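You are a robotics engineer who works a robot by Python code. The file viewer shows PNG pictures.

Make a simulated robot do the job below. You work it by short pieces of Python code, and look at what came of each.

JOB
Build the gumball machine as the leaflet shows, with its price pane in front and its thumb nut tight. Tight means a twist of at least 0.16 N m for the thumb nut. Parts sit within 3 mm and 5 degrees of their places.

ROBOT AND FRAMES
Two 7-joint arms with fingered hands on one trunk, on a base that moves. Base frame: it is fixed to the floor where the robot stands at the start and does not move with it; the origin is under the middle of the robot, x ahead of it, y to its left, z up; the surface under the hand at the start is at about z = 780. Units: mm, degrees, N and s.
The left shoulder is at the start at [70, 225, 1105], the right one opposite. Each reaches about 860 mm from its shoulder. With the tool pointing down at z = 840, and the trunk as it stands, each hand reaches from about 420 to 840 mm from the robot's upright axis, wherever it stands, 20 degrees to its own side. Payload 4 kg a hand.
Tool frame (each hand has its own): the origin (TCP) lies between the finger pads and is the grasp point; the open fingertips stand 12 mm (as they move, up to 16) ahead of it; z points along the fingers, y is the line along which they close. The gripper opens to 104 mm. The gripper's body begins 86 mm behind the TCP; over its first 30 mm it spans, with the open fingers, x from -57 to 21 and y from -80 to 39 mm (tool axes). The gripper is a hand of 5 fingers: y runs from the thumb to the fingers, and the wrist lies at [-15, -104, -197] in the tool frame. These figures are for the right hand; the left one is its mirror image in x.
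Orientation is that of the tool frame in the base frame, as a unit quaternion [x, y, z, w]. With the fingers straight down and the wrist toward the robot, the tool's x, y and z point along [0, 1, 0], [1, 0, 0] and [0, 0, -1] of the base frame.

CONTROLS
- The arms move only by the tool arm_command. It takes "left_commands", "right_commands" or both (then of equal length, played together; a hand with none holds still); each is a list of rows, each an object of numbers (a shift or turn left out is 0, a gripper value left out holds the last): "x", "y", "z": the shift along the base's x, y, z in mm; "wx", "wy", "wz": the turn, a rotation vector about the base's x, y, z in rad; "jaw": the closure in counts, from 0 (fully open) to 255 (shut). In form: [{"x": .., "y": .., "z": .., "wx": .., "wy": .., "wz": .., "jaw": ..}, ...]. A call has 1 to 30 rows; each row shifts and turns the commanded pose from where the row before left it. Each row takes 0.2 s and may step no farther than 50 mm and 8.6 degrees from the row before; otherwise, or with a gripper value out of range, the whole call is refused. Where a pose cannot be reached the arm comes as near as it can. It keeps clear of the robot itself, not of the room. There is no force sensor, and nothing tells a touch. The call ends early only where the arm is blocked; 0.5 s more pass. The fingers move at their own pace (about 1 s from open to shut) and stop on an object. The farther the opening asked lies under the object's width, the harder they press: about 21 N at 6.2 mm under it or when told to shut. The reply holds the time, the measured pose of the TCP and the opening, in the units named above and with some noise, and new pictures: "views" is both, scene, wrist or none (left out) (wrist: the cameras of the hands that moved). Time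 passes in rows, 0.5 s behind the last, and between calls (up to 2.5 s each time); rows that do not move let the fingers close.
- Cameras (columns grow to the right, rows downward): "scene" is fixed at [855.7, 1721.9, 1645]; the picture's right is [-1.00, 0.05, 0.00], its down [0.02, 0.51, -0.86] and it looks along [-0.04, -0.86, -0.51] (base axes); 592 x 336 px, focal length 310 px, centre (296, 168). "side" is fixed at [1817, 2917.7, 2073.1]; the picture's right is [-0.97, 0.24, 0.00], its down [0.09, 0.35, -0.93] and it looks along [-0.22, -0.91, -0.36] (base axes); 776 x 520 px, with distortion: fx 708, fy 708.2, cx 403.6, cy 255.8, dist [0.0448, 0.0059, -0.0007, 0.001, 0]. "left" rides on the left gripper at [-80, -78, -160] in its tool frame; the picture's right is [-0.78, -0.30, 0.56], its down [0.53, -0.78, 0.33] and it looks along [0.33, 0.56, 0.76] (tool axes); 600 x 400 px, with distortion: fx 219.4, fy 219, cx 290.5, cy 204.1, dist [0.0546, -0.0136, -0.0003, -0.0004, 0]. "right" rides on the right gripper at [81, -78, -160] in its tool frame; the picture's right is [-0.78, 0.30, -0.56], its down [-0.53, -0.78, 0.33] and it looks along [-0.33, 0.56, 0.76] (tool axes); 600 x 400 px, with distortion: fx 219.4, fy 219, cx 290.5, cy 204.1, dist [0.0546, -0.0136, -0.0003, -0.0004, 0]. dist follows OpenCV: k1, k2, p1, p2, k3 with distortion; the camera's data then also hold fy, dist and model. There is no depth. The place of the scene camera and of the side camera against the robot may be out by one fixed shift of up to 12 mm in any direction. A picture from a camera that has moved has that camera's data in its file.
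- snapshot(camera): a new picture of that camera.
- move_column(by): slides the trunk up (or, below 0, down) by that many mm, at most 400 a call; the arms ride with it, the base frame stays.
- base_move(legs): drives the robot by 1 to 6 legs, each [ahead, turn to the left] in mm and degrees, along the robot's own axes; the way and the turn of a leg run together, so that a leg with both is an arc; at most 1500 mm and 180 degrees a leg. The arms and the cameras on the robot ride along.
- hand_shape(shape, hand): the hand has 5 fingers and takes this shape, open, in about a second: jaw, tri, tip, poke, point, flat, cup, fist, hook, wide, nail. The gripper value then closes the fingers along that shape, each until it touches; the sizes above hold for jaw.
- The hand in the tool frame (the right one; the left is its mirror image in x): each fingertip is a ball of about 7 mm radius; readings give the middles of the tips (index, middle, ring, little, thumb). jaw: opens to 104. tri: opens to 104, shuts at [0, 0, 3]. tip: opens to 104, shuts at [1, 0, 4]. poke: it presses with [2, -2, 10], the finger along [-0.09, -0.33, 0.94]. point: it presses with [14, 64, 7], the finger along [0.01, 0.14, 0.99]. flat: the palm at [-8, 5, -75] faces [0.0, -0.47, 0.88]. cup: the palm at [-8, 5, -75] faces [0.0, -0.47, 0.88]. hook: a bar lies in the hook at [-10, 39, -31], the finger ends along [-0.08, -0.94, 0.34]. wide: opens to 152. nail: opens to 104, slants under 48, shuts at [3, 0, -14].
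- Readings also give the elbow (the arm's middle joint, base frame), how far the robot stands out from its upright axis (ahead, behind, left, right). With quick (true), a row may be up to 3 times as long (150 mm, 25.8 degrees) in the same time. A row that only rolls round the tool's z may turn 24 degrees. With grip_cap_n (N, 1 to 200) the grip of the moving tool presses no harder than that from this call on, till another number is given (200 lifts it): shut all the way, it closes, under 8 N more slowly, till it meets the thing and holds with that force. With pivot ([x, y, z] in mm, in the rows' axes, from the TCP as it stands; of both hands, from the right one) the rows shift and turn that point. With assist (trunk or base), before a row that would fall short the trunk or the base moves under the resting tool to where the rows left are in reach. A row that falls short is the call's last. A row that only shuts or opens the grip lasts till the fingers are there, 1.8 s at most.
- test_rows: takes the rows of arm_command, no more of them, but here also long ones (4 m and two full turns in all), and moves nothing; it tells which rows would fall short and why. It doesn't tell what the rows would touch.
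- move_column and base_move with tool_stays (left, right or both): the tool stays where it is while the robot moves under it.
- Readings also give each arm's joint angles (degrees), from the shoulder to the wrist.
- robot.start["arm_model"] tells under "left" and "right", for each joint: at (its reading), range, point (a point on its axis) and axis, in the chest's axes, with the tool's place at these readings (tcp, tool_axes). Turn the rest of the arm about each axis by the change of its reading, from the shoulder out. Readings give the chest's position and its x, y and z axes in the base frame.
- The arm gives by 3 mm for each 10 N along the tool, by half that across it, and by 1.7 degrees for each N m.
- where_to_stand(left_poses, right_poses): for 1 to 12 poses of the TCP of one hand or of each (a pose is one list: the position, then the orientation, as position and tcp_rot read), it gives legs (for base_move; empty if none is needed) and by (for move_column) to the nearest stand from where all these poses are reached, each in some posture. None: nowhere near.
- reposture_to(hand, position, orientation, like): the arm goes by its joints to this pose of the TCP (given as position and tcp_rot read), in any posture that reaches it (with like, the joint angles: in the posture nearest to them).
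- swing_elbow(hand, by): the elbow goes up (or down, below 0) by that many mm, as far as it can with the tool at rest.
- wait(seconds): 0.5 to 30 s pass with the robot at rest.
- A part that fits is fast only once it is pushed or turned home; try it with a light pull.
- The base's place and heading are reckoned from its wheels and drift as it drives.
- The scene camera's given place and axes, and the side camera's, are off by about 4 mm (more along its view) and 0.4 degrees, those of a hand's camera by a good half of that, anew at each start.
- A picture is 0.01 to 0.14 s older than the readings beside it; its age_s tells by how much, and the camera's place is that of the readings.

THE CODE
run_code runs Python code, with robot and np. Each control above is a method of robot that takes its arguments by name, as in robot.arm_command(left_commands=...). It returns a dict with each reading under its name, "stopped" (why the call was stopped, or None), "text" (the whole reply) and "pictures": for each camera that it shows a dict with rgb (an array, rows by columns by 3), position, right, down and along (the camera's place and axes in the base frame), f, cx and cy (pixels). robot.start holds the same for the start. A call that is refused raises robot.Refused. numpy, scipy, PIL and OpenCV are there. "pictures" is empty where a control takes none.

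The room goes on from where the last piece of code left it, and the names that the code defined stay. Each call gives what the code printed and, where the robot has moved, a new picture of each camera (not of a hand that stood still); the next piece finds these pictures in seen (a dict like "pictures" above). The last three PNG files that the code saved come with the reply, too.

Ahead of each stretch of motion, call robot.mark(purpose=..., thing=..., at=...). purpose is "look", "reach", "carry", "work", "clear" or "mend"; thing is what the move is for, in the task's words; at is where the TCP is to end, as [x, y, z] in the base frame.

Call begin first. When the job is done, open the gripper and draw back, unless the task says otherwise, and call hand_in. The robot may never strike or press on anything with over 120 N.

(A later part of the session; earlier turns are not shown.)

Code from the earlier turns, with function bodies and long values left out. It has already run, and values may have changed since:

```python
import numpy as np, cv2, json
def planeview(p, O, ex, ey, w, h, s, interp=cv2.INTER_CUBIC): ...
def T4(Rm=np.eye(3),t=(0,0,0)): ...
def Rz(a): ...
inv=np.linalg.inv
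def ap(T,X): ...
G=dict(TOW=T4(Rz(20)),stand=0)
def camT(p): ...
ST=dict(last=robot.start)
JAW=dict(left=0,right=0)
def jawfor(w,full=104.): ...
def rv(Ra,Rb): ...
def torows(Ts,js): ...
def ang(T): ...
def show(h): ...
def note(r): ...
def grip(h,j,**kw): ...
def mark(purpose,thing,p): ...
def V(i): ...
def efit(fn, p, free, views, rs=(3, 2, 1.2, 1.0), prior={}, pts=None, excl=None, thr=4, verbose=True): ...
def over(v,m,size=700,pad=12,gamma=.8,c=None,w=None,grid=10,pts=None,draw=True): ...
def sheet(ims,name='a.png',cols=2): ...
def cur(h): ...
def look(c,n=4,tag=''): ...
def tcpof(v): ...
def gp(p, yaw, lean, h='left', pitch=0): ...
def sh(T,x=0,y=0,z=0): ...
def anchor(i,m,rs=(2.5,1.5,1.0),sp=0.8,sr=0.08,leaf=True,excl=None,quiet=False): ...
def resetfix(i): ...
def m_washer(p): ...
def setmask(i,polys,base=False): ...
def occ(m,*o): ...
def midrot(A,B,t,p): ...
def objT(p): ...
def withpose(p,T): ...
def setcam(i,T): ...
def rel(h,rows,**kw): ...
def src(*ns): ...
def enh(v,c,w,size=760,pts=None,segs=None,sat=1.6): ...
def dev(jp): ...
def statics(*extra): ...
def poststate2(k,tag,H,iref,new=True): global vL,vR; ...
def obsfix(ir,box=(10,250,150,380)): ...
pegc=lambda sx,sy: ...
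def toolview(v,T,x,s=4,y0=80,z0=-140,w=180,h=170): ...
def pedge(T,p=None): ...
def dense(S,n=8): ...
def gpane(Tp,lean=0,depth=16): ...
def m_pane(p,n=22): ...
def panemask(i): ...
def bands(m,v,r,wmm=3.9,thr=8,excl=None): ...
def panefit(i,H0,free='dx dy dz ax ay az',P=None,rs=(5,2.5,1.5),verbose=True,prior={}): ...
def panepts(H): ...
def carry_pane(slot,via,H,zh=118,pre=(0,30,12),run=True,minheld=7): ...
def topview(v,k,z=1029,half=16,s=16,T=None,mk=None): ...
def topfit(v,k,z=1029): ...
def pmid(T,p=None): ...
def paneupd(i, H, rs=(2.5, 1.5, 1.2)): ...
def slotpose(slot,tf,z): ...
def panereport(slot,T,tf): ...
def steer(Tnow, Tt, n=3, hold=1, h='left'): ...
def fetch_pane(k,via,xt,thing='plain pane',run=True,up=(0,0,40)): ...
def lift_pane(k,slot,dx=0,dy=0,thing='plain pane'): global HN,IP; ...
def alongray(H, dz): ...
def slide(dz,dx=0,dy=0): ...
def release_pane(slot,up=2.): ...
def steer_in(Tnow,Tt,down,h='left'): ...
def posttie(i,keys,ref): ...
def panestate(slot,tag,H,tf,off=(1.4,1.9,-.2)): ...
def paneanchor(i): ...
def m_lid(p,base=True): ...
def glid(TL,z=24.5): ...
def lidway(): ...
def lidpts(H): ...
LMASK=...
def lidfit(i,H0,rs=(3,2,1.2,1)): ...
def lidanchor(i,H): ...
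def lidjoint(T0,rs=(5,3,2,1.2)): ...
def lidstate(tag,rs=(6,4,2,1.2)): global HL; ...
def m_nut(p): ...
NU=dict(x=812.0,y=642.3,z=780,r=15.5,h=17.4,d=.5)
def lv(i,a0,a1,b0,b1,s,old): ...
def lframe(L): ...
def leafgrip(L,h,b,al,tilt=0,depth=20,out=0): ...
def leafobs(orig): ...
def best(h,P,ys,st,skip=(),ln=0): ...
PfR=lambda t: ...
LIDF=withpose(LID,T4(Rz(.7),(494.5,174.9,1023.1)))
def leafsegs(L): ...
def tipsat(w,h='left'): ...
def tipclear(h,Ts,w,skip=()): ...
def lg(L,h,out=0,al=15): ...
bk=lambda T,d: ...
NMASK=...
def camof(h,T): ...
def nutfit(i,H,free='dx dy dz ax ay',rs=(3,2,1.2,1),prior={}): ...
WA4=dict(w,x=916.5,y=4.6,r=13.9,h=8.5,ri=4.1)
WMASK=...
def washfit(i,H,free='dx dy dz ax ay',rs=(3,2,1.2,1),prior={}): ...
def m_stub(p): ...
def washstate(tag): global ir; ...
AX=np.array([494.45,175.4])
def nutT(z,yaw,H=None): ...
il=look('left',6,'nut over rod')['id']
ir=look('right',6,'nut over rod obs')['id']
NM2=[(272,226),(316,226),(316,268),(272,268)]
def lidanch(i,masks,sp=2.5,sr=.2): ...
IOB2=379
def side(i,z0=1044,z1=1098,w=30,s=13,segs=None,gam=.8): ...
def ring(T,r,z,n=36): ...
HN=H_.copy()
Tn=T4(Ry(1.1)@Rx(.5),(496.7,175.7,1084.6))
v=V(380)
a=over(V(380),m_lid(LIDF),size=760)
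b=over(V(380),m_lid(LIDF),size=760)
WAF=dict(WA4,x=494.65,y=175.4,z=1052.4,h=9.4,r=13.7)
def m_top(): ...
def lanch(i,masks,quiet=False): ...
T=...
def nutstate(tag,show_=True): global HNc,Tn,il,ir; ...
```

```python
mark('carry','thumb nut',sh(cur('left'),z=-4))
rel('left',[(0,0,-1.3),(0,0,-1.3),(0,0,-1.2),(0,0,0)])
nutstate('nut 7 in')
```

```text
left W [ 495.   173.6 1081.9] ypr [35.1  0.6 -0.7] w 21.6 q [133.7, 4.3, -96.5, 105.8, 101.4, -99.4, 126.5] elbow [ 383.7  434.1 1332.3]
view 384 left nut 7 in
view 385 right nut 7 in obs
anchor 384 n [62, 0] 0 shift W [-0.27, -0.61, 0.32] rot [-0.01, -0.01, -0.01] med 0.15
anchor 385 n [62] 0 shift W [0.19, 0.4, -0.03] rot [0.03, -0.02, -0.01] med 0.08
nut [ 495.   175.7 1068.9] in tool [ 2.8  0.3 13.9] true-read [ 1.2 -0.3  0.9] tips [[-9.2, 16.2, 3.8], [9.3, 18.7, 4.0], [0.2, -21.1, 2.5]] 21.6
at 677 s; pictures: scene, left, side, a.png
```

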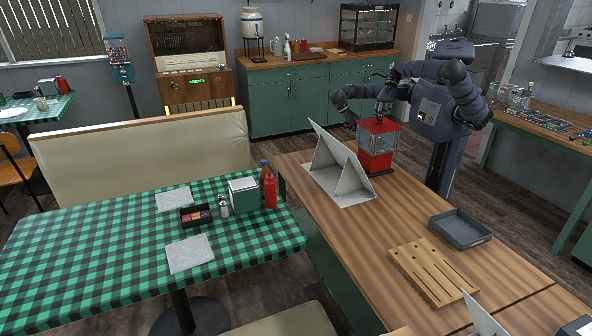

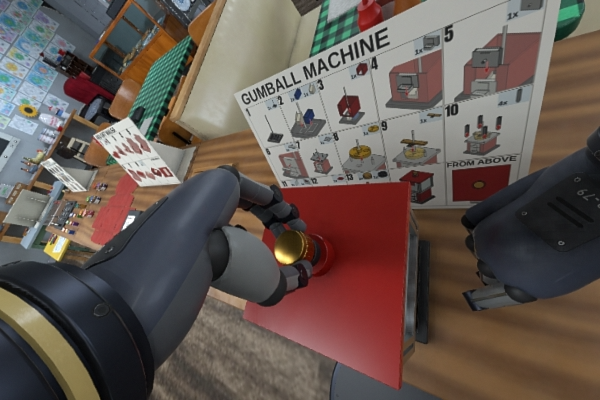

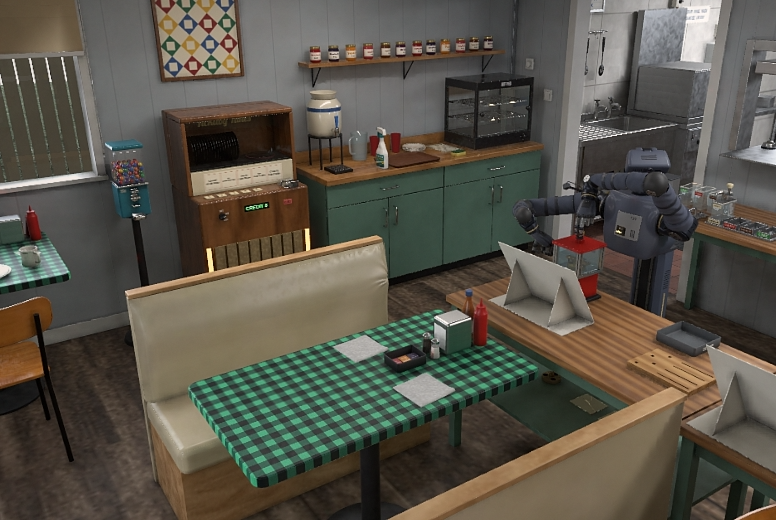

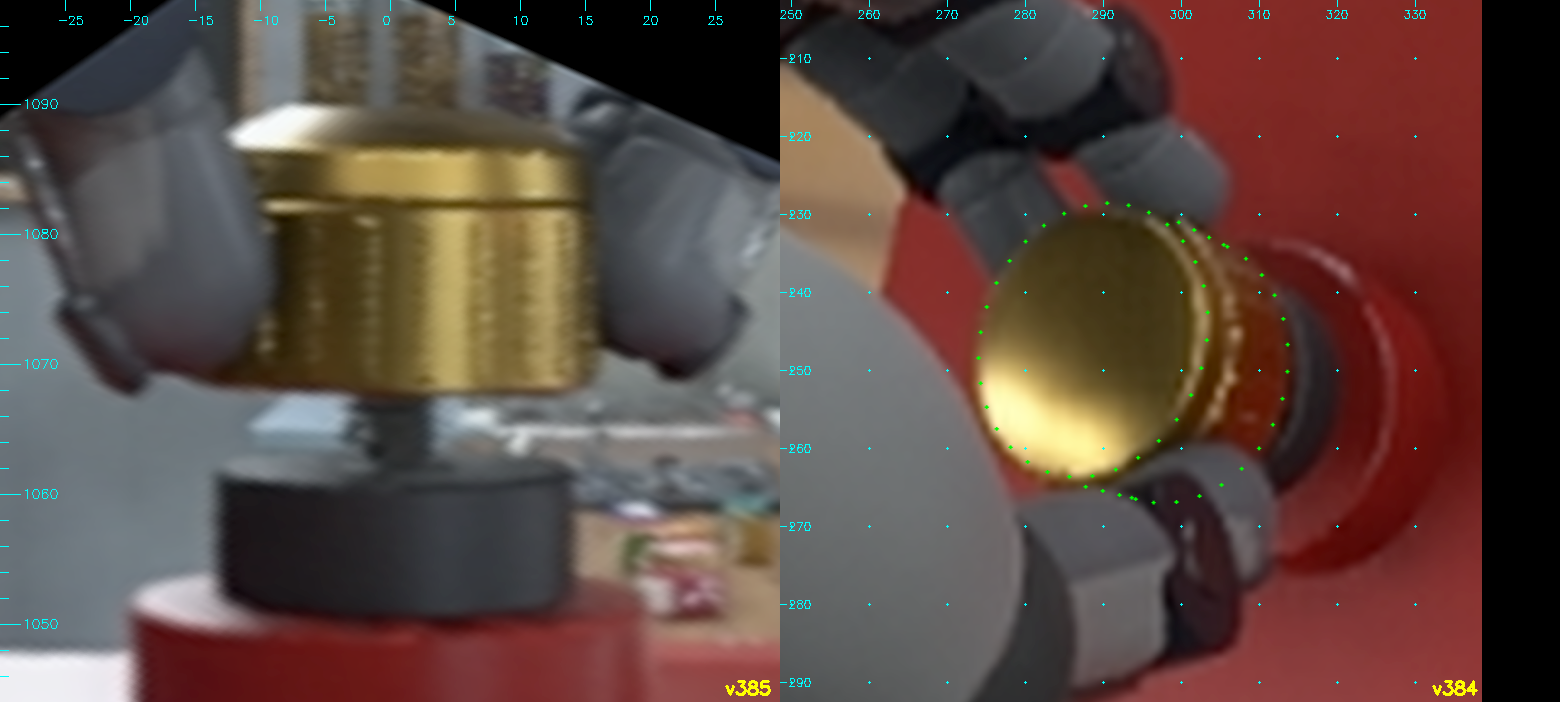

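```python
mark('carry','thumb nut',sh(cur('left'),z=-4))
rel('left',[(-.2,-.1,-1.3),(0,0,-1.3),(0,0,-1.3),(0,0,0)])
nutstate('nut 10 in')
```

```text
left W [ 495.3  174.1 1080.6] ypr [35.3  0.8 -0.8] w 21.7 q [133.6, 4.2, -96.6, 105.9, 101.2, -99.4, 126.8] elbow [ 384.1  430.4 1332. ]
view 386 left nut 10 in
view 387 right nut 10 in obs
anchor 386 n [63, 0] 0 shift W [-0.65, -0.82, 0.31] rot [-0.0, -0.0, -0.01] med 0.18
anchor 387 n [61] 0 shift W [-0.26, 0.74, 0.21] rot [-0.0, -0.03, -0.01] med 0.08
nut [ 494.8  176.4 1067.6] in tool [ 3.2  0.4 13.9] true-read [ 0.8 -0.5  0.9] tips [[-9.2, 16.2, 3.8], [9.3, 18.7, 4.0], [0.2, -21.1, 2.5]] 21.7
at 678 s; pictures: scene, side, a.png
```

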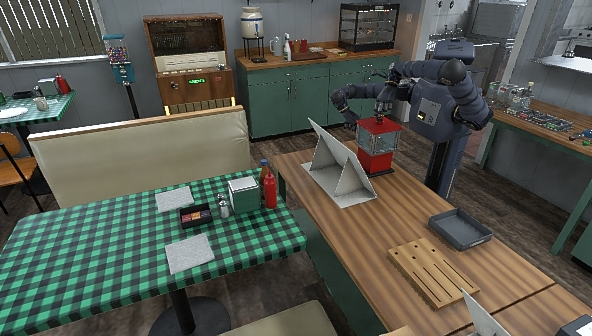

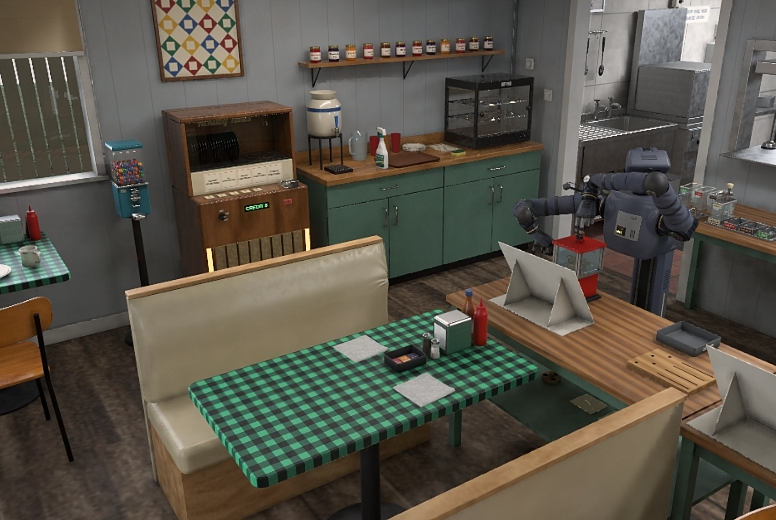

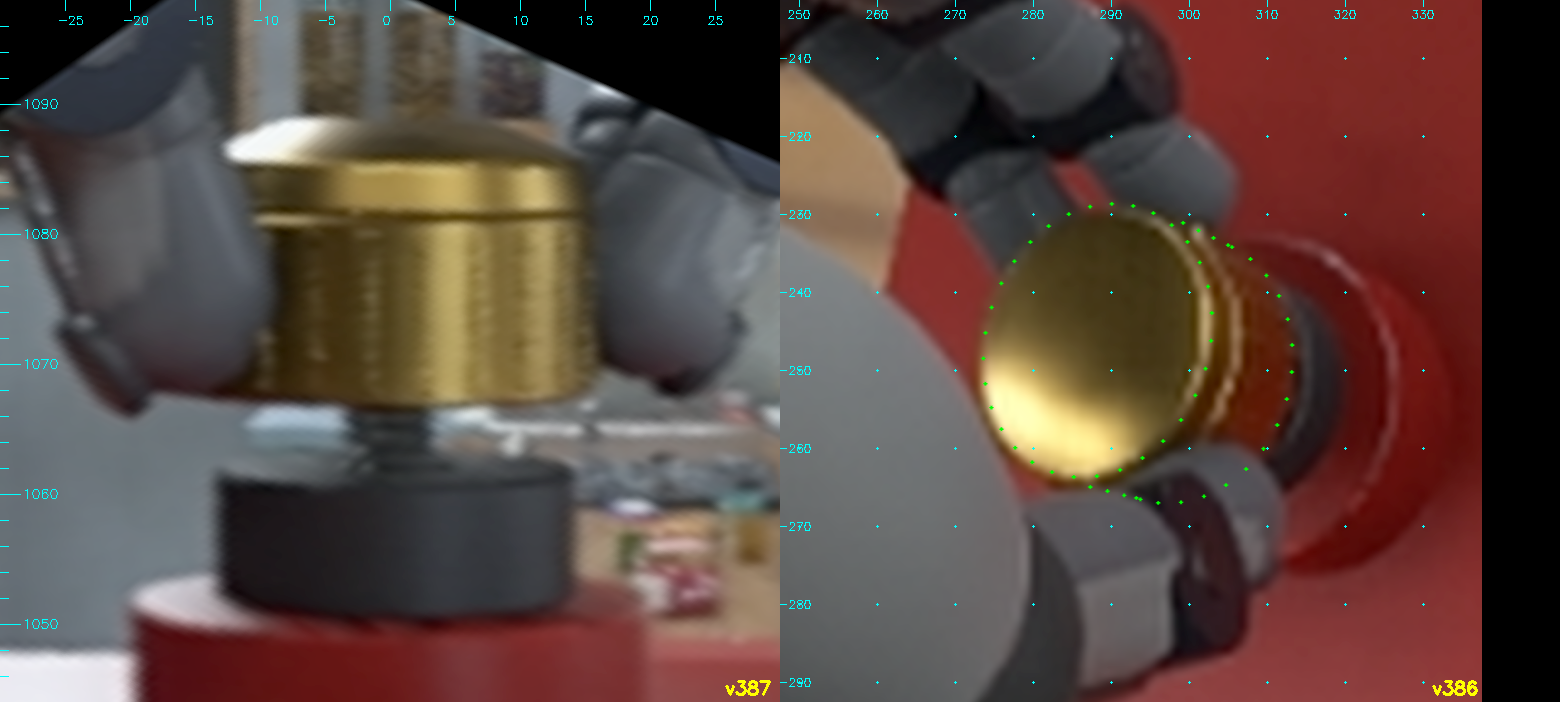

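```python
def rollrows(deg,dz=0,H=None,step=8.2,dxy=(0,0),ease=True):
    Tc=cur('left');a=ap(Tc,(HNc if H is None else H)[:3,3]);n=int(np.ceil(abs(deg)/step))
    w=np.ones(n+(2 if ease else 0))
    if ease: w[0]=w[-1]=.5
    t=np.r_[0,np.cumsum(w)/w.sum()]
    Ts=[T4(t=a+[dxy[0]*k,dxy[1]*k,dz*k])@T4(Rz(deg*k))@T4(t=-a)@Tc for k in t]
    rows=torows(Ts,[0]*len(Ts))
    for r in rows: r.pop('jaw')
    return rows,Ts
def roll(deg,dz=0,**kw):
    rows,Ts=rollrows(deg,dz,**kw);t=robot.test_rows(left_commands=rows)['text']
    if not t.startswith('every row'): raise RuntimeError(t[:500])
    mark('work','thumb nut',Ts[-1])
    r=note(robot.arm_command(left_commands=rows));show('left');T=cur('left');print('   err',T[:3,3]-Ts[-1][:3,3],np.degrees(rv(Ts[-1][:3,:3],T[:3,:3])))
    t=[l for l in r['text'].split('\n') if 'reach' in l or 'short' in l]
    if t: print(t)
HNc[:3,3]=(2.9,.3,13.9)
roll(-90,dz=.5)
nutstate('nut turned 90')
```

```text
left W [ 491.7  174.  1079.9] ypr [-54.9   0.9  -0.8] w 22.2 q [113.6, 29.9, -82.5, 116.4, 97.4, -64.8, 34.3] elbow [ 403.5  576.1 1224.5]
   err [ 0.1 -1.4 -1.2] [-0.1 -0.1 -0.2]
view 388 left nut turned 90
view 389 right nut turned 90 obs
anchor 388 n [62, 0] 0 shift W [-0.62, -0.52, 0.51] rot [-0.01, -0.01, -0.12] med 0.13
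anchor 389 n [62] 0 shift W [0.22, 0.19, -0.12] rot [0.0, -0.01, -0.01] med 0.08
nut [ 495.2  175.8 1067. ] in tool [ 3.6 -0.2 13.9] true-read [ 0.8 -0.2  1.1] tips [[-9.2, 16.2, 3.8], [9.3, 18.7, 4.0], [-0.2, -20.7, 3.4]] 22.2
at 681 s; pictures: scene, left, side, a.png
```

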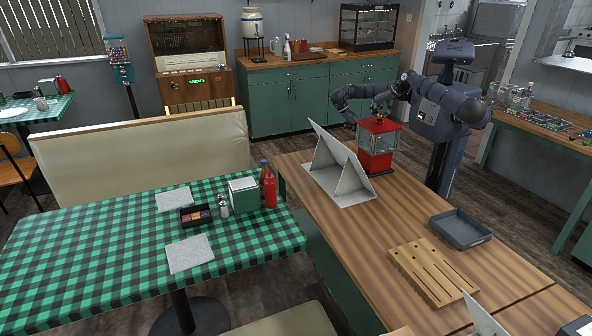

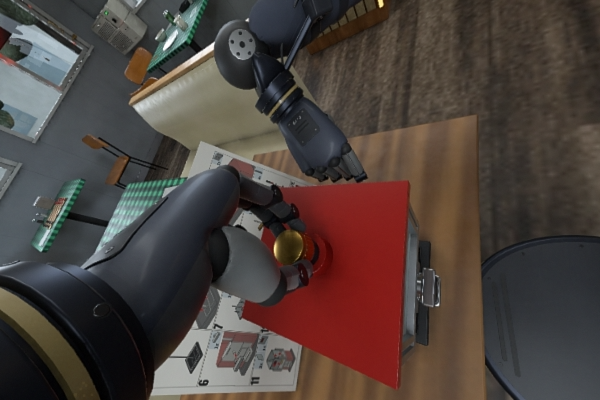

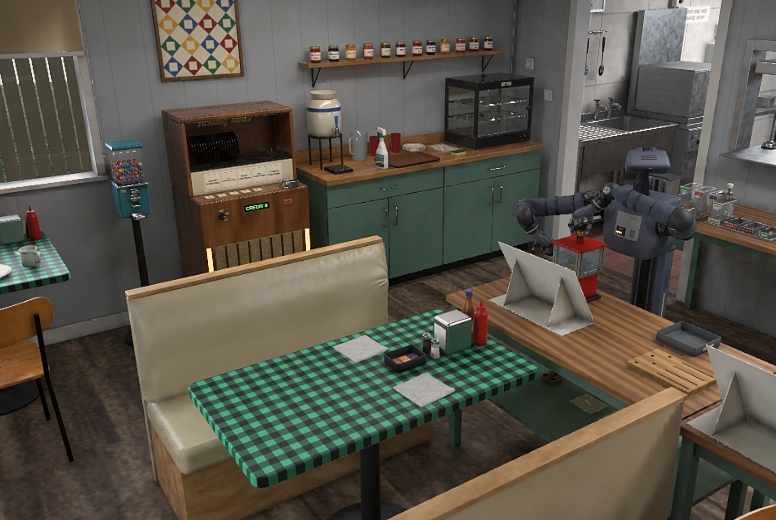

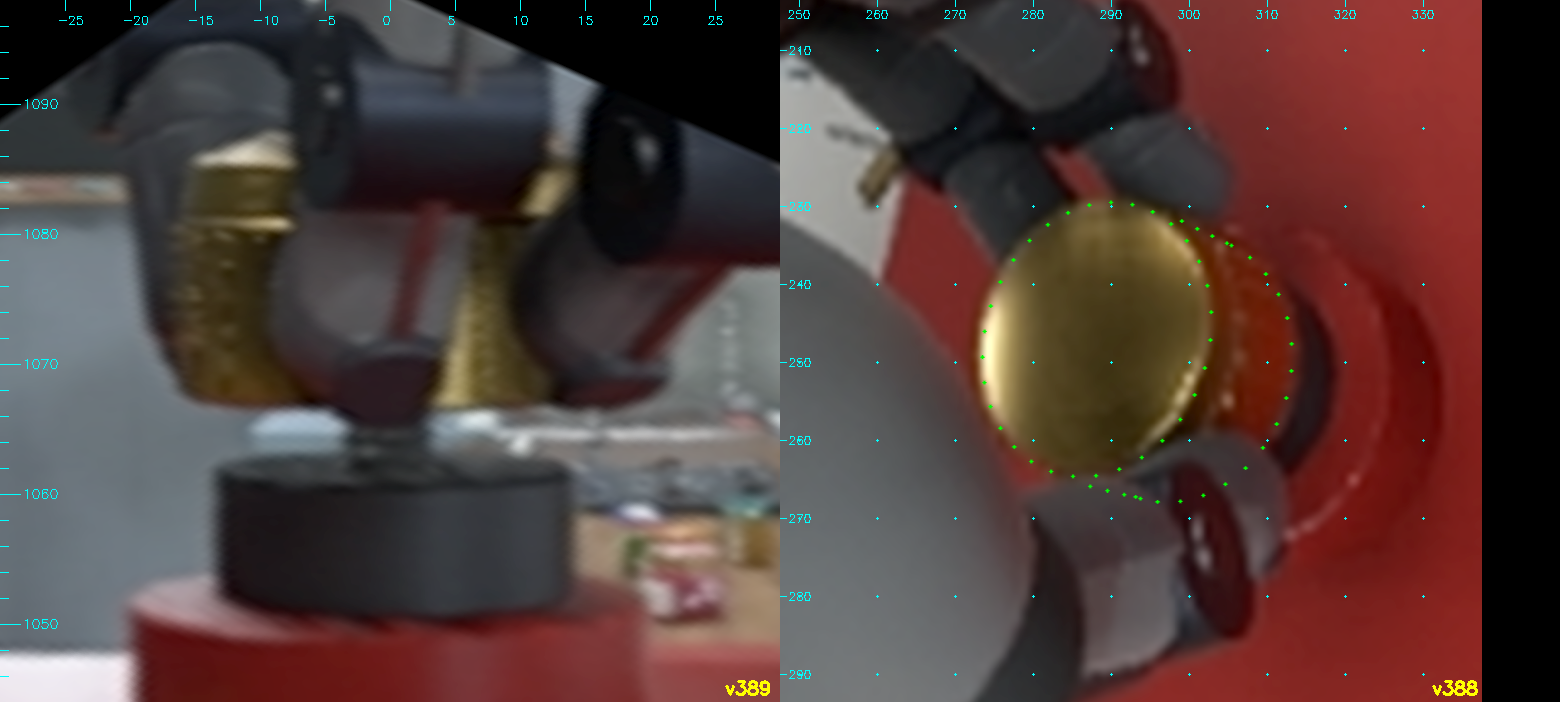

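```python
HNc[:3,3]=(3.2,0,13.9)
roll(-97,dz=.3)
nutstate('nut turned 187')
```

```text
left W [ 490.9  176.9 1078. ] ypr [-151.8    0.9   -1. ] w 22.2 q [97.5, 9.4, -69.7, 78.5, 132.7, -105.1, -71.1] elbow [ 467.8  467.4 1154.5]
   err [-2.1 -1.4 -2.2] [0.2 0.  0.2]
view 390 left nut turned 187
view 391 right nut turned 187 obs
anchor 390 n [55, 0] 0 shift W [-0.19, 0.45, 1.39] rot [-0.02, -0.01, -0.02] med 0.17
anchor 391 n [63] 0 shift W [-0.13, -0.21, 0.01] rot [0.03, 0.0, -0.03] med 0.08
nut [ 494.1  174.6 1066. ] in tool [ 3.8 -0.3 13.9] true-read [1.4 0.7 2. ] tips [[-9.2, 16.2, 3.8], [9.2, 18.1, 3.0], [-0.4, -21.0, 3.1]] 22.2
at 684 s; pictures: scene, left, side, a.png
```

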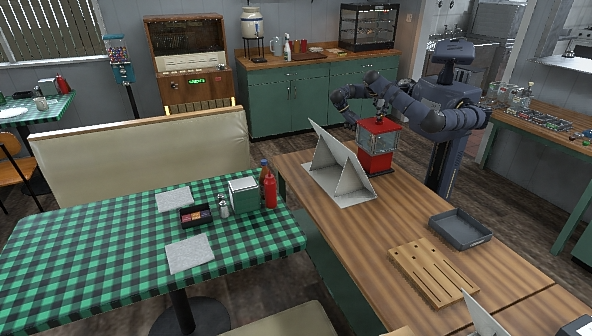

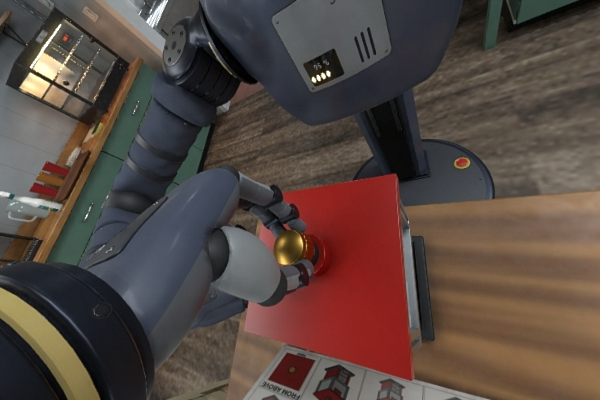

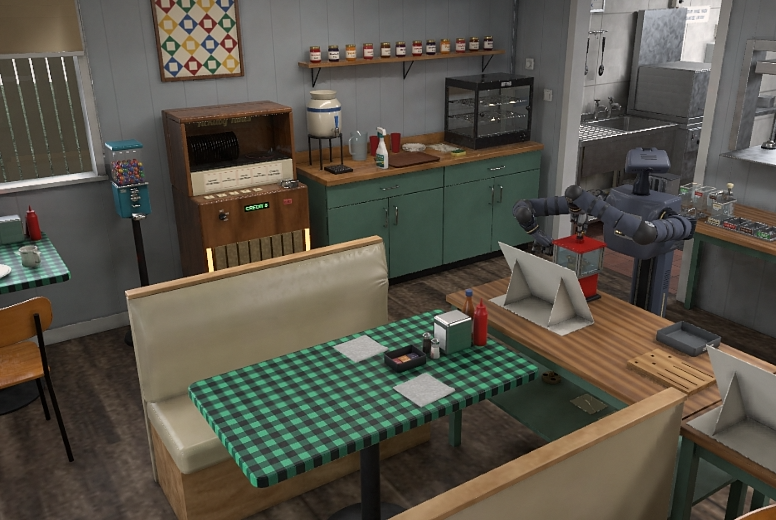

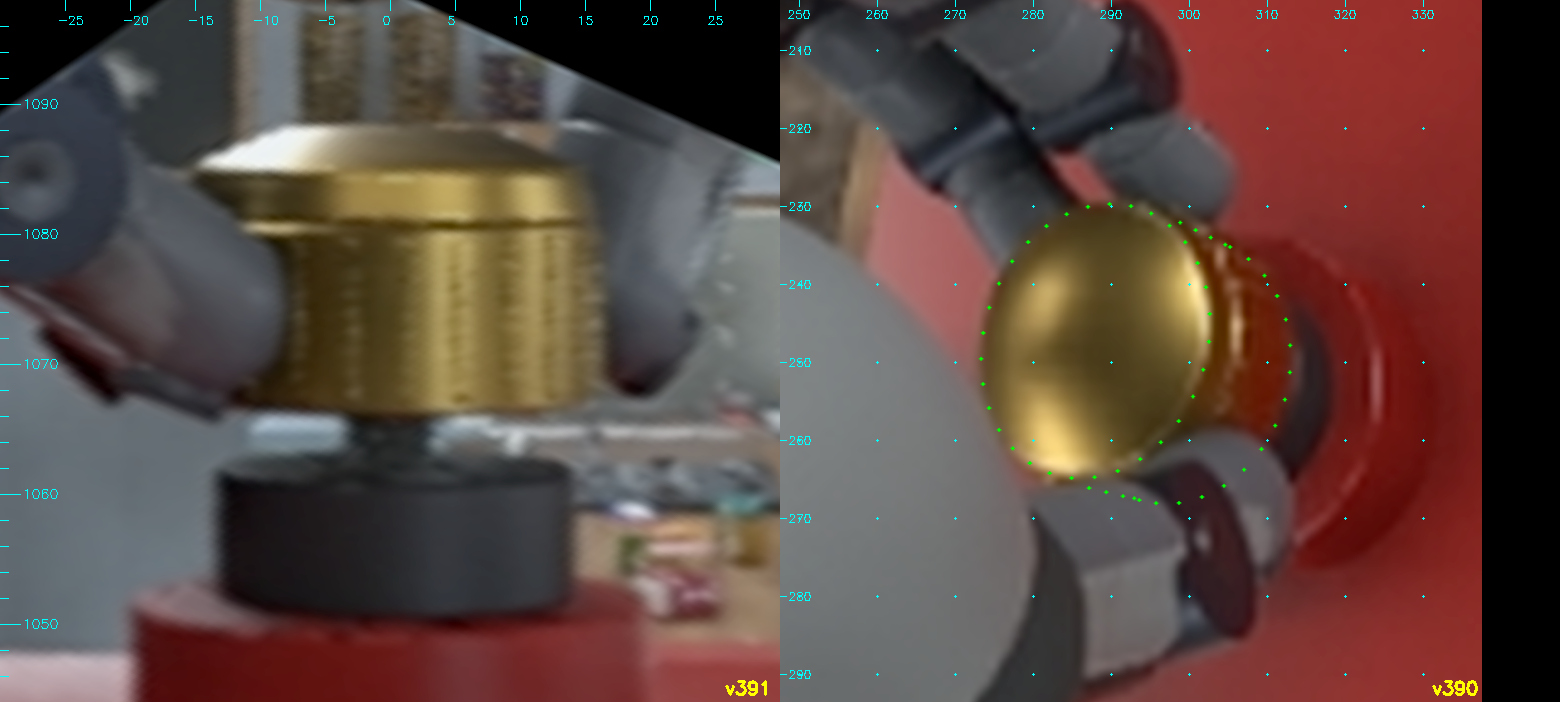

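```python
mark('work','thumb nut',cur('left'))
grip('left',jawfor(43))
def sideonly(tag):
    global ir
    ir=look('right',6,tag)['id'];setcam(ir,camT(V(IOB2)));setmask(ir,[WMASK]);anchor(ir,[m_lid(LIDF)],rs=(3,2,1.2,1),sp=1.5,sr=.1,leaf=False,excl=['hole','bossfoot','bosstop']);return ir
def groove(i,x0=-3,x1=9):
    v=V(i);d=np.r_[AX-v['position'][:2],0];d/=np.linalg.norm(d);e=np.cross(d,[0,0,1])
    im=planeview(v,np.r_[AX,1092]+e*x0-d*14.8,e,(0,0,-1),x1-x0,36,20).astype(float);p=im[...,:2].mean((1,2));z=1092-np.arange(len(p))/20
    from scipy.ndimage import gaussian_filter1d as gf
    g=gf(p,8,order=2);k=(z>1073.5)&(z<1083);j=np.where(k)[0][g[k].argmax()];return round(z[j],2)
sideonly('nut released 1');print([(i,groove(i)) for i in(383,385,387,391,ir)])
sheet([side(391),side(ir)])
```

```text
left W [ 491.   177.4 1077.6] ypr [-151.8    0.8   -1.1] w 42.8 q [97.4, 9.4, -69.7, 78.6, 132.5, -105.0, -71.0] elbow [ 465.3  470.5 1150.5]
   tips [[-8.8, 28.5, 3.8], [8.8, 27.4, 3.7], [25.9, -7.3, -57.2], [36.8, -7.9, -64.5], [-0.2, -29.5, 2.9]]
view 392 right nut released 1
anchor 392 n [62] 0 shift W [0.02, 0.25, 0.1] rot [0.01, -0.01, -0.02] med 0.09
[(383, np.float64(1075.2)), (385, np.float64(1082.7)), (387, np.float64(1081.8)), (391, np.float64(1081.15)), (392, np.float64(1081.2))]
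at 685 s; pictures: scene, left, side, a.png
```

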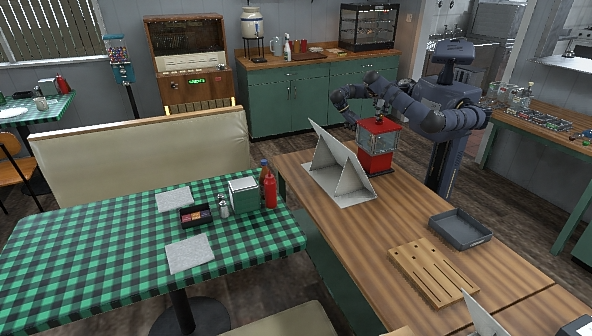

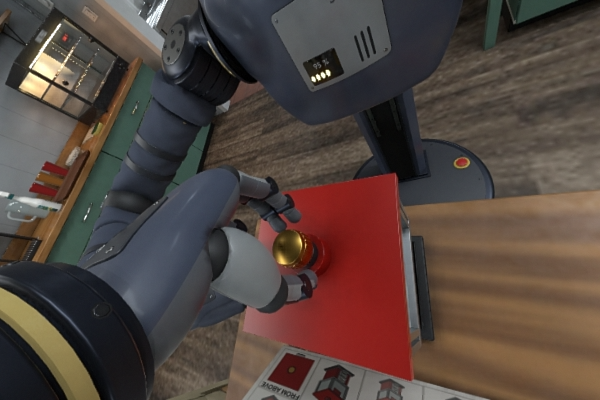

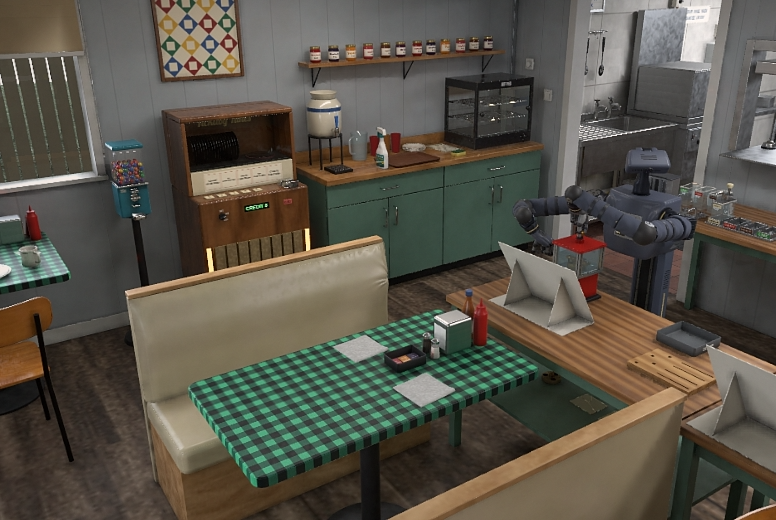

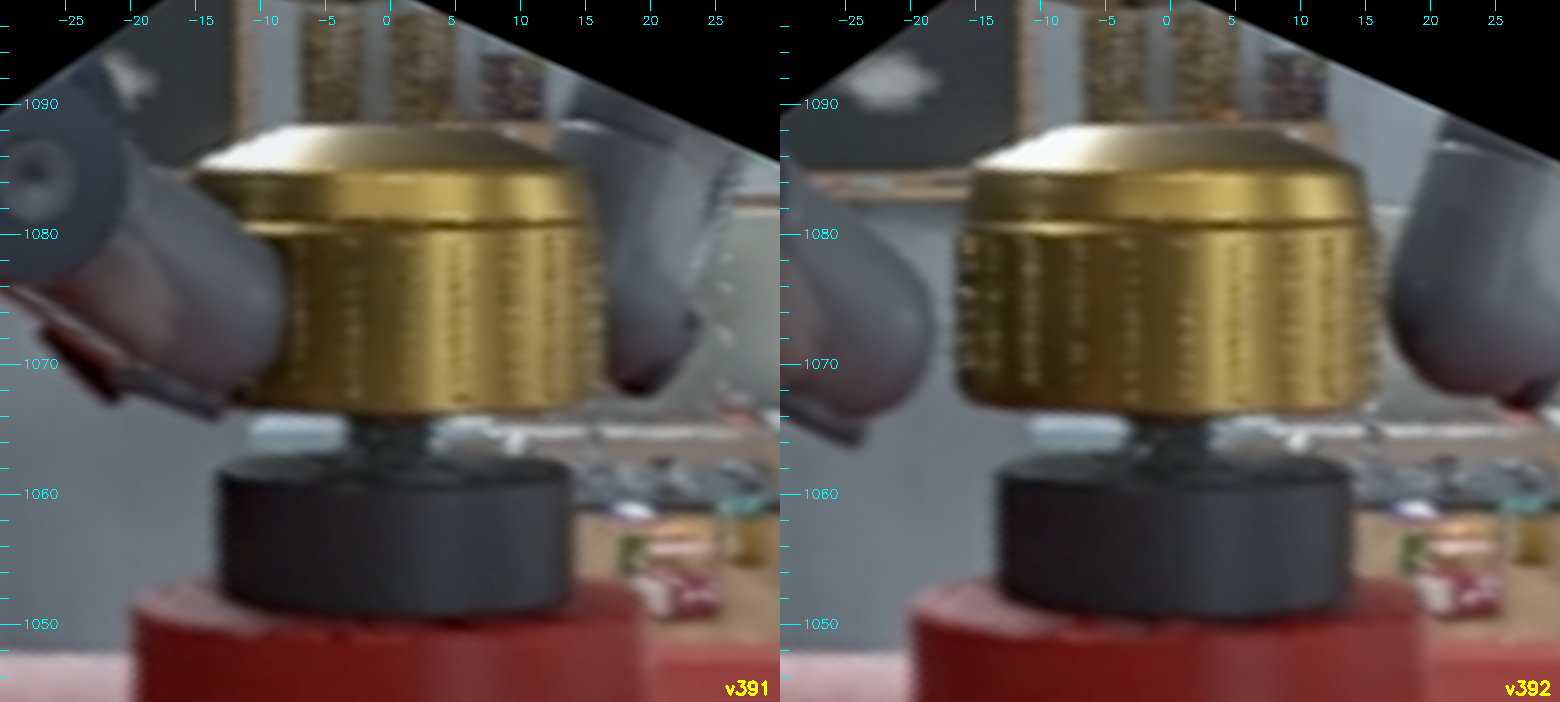

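```python
AXR=np.array([493.5,175.4])   # rod axis in the left hand's readings
def rz_rows(angles): return [dict(wz=float(np.radians(a))) for a in angles]
def prof(total,peak):
    n=int(np.ceil(abs(total)/peak))+1;w=np.ones(n);w[0]=w[-1]=.5;return total*w/w.sum()
Tc=cur('left');y0=ang(Tc)[0]
Te=gp((*AXR,1078.3),y0+8,0)
rows=torows([Tc,midrot(Tc,Te,.4,Tc[:3,3]+(Te[:3,3]-Tc[:3,3])*.5),Te],[0]*3)
for r in rows: r.pop('jaw')
rows+=rz_rows(prof(38-(y0+8),20))
print(len(rows),robot.test_rows(left_commands=rows)['text'][:100])
mark('work','thumb nut',Te)
r=note(robot.arm_command(left_commands=rows));show('left')
il=look('left',6,'nut regrip 2')['id'];lanch(il,[LMASK,NM2]);Tt=tcpof(V(il));print('true',Tt[:3,3],'axis in tool',ap(inv(Tt),[*AX,1066.7]))
sideonly('nut regrip 2');print(groove(ir))
sheet([side(ir),over(V(il),m_nut(dict(NU,x=AX[0],y=AX[1],z=1066.7)),size=702,pad=25)])
```

```text
13 every row is in reach
left fingertips at the last pose, as now bent (base frame): [[437.0, 352.0, 10
left W [ 493.6  177.1 1077.5] ypr [38.1 -0.3  0.1] w 43.0 q [137.8, 3.1, -101.1, 104.8, 106.3, -95.9, 126.9] elbow [ 366.8  427.1 1347.8]
view 393 left nut regrip 2
anchor 393 n [58, 5] 0 shift W [-0.26, 0.13, 1.43] rot [0.0, -0.01, -0.54] med 0.17
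true [ 495.   177.2 1079.4] axis in tool [-1.1 -1.5 12.7]
view 394 right nut regrip 2
anchor 394 n [61] 0 shift W [0.32, 0.51, -0.05] rot [0.04, -0.05, -0.0] med 0.09
1081.15
at 689 s; pictures: scene, left, side, a.png
```

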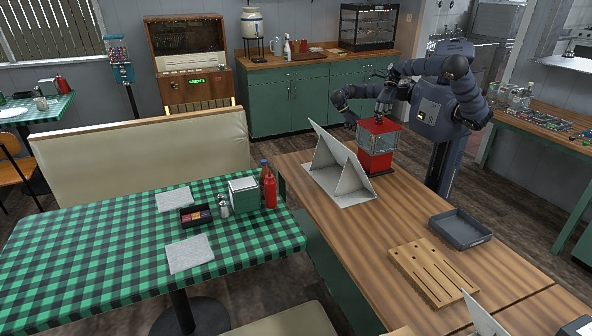

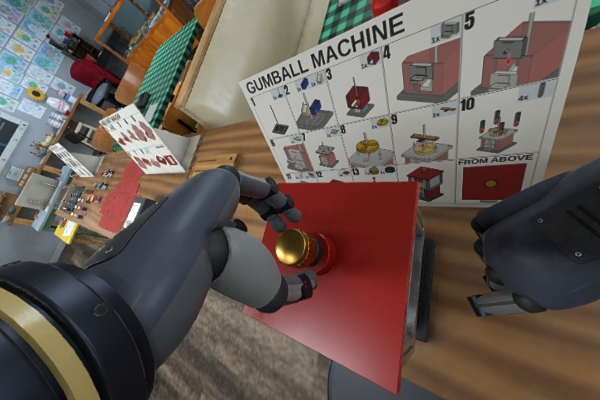

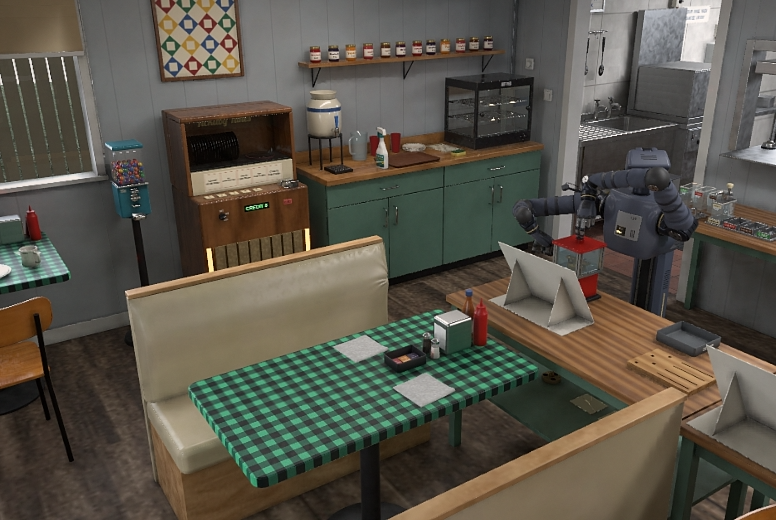

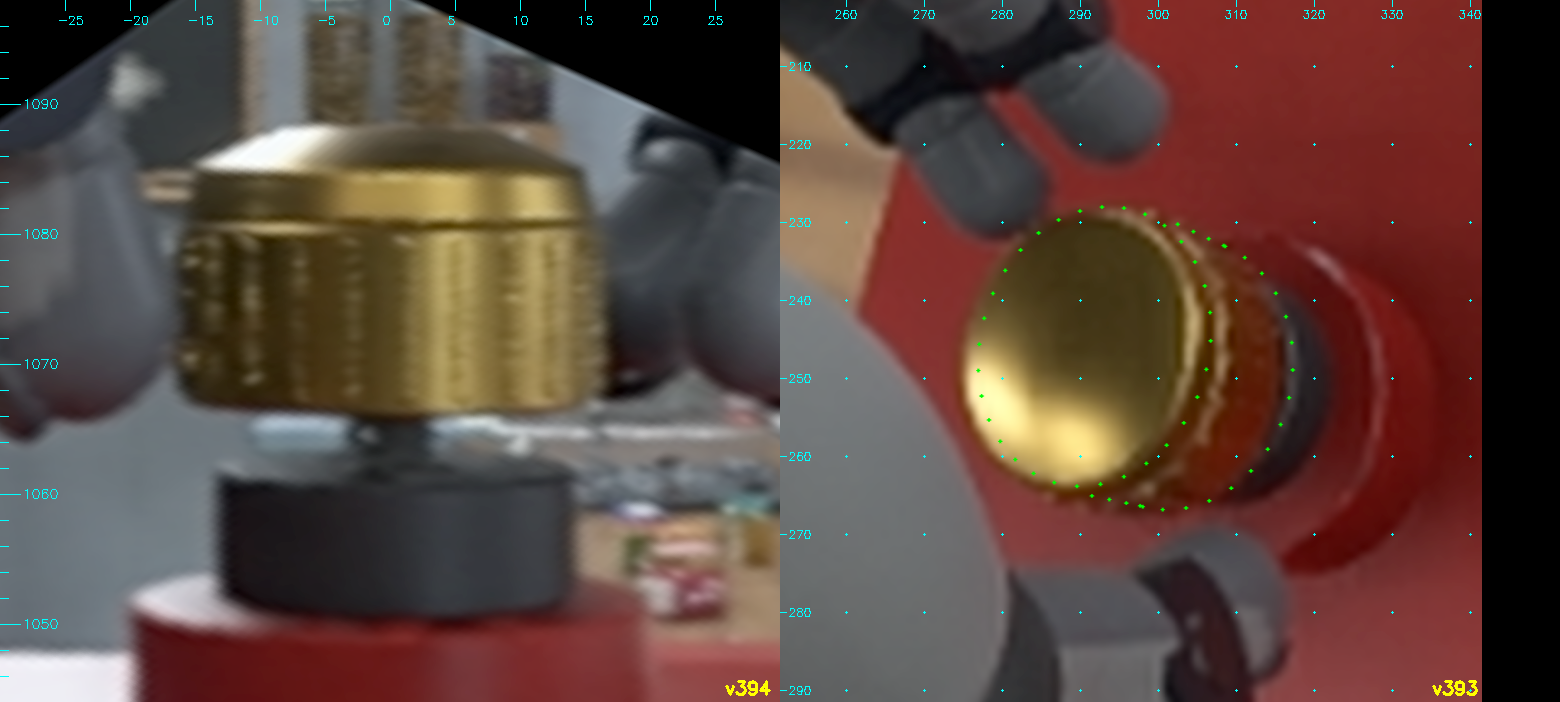

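```python
def shiftrow(d):
    d=G['TOW'][:3,:3]@np.array(d,float);return dict(x=float(d[0]),y=float(d[1]),z=float(d[2]))
def run(rows,**kw):
    t=robot.test_rows(left_commands=rows)['text']
    if not t.startswith('every row'): raise RuntimeError(t[:500])
    r=note(robot.arm_command(left_commands=rows,**kw));show('left');print('   tips',np.array(r['left_fingertips'])[[0,1,4]].tolist())
    t=[l for l in r['text'].split('\n') if 'reach' in l or 'short' in l]
    if t: print(t)
    js=[k['jaw'] for k in rows if 'jaw' in k]
    if js: JAW['left']=js[-1]
    return r
mark('work','thumb nut',cur('left'))
run([shiftrow((0,-.7,0)),dict(jaw=255)]+rz_rows(prof(-188,11.5)),grip_cap_n=12)
sideonly('stroke 2');print(groove(ir));il=look('left',4,'stroke 2')['id']
sheet([side(ir),enh(V(il),(295,248),90,size=702)])
```

```text
left W [ 494.1  176.7 1077.4] ypr [-150.2    0.1    0.3] w 24.2 q [98.6, 10.4, -71.0, 79.3, 132.8, -102.7, -71.2] elbow [ 461.6  473.7 1156.7]
   tips [[-10.0, 18.1, 4.4], [10.2, 18.7, 3.8], [1.0, -20.6, 1.7]]
view 395 right stroke 2
anchor 395 n [64] 0 shift W [-0.44, 0.56, 0.42] rot [-0.02, -0.02, -0.05] med 0.09
1080.5
view 396 left stroke 2
at 694 s; pictures: scene, left, side, a.png
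```

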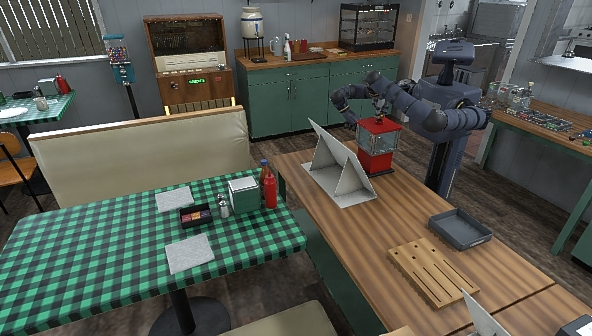

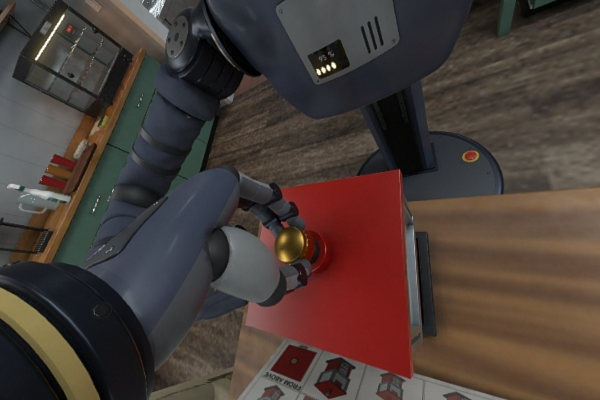

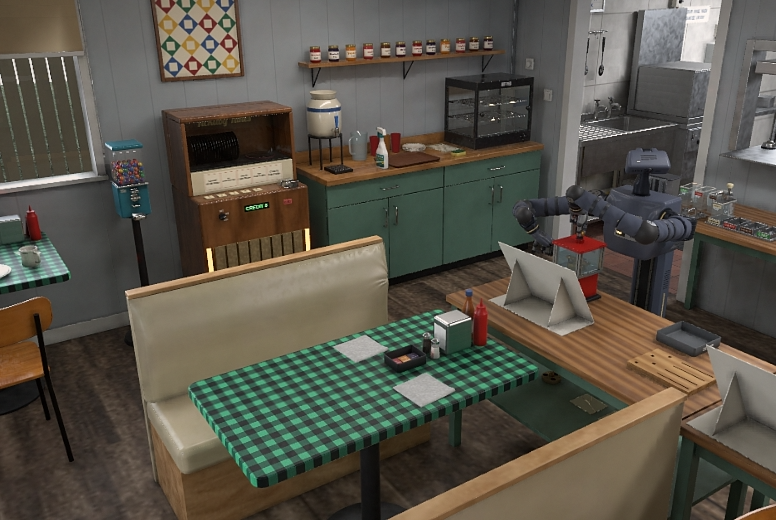

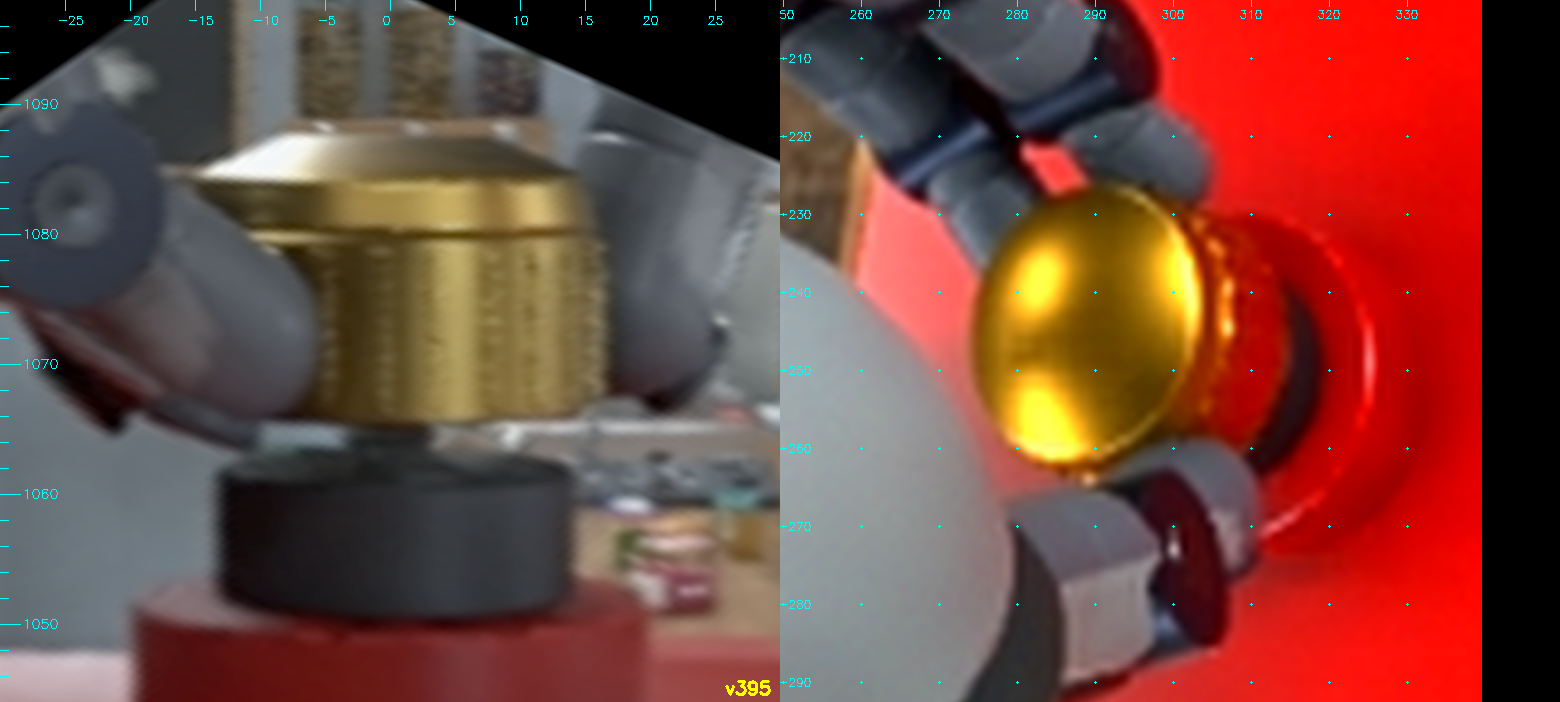

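```python
def cycle(d=(0,0,0),deg=188,cap=12,stroke=None):
    rows=[dict(jaw=jawfor(43))]+([shiftrow(d)] if np.linalg.norm(d)>0 else [])+rz_rows(prof(deg,22))+[dict(jaw=255)]+rz_rows(prof(-(deg if stroke is None else stroke),12))
    mark('work','thumb nut',sh(cur('left'),*d));return run(rows,grip_cap_n=cap)
ims=[]
for k,d in((3,(0,0,0)),(4,(-.3,-.5,-.5))):
    cycle(d);sideonly('stroke %d'%k);print(k,groove(ir));ims.append(side(ir))
sheet(ims)
```

```text
left W [ 492.5  176.7 1078.3] ypr [-150.4   -0.     0.2] w 22.0 q [99.3, 10.4, -71.8, 79.4, 133.4, -102.4, -71.6] elbow [ 461.2  476.1 1162.2]
   tips [[-10.0, 18.1, 4.4], [10.0, 18.0, 3.8], [1.2, -20.5, 2.8]]
view 397 right stroke 3
anchor 397 n [64] 0 shift W [-0.59, 0.56, 0.69] rot [-0.03, -0.02, -0.08] med 0.12
3 1079.85
left W [ 493.5  176.7 1077.4] ypr [-150.     0.1    0.2] w 24.8 q [98.9, 10.8, -72.2, 79.9, 133.2, -101.7, -71.6] elbow [ 465.6  476.6 1163. ]
   tips [[-10.0, 18.1, 4.4], [8.0, 19.3, 4.0], [0.6, -19.2, 3.2]]
view 398 right stroke 4
anchor 398 n [63] 0 shift W [-0.16, 0.24, -0.01] rot [0.02, -0.03, -0.02] med 0.08
4 1079.25
at 710 s; pictures: scene, side, a.png
```

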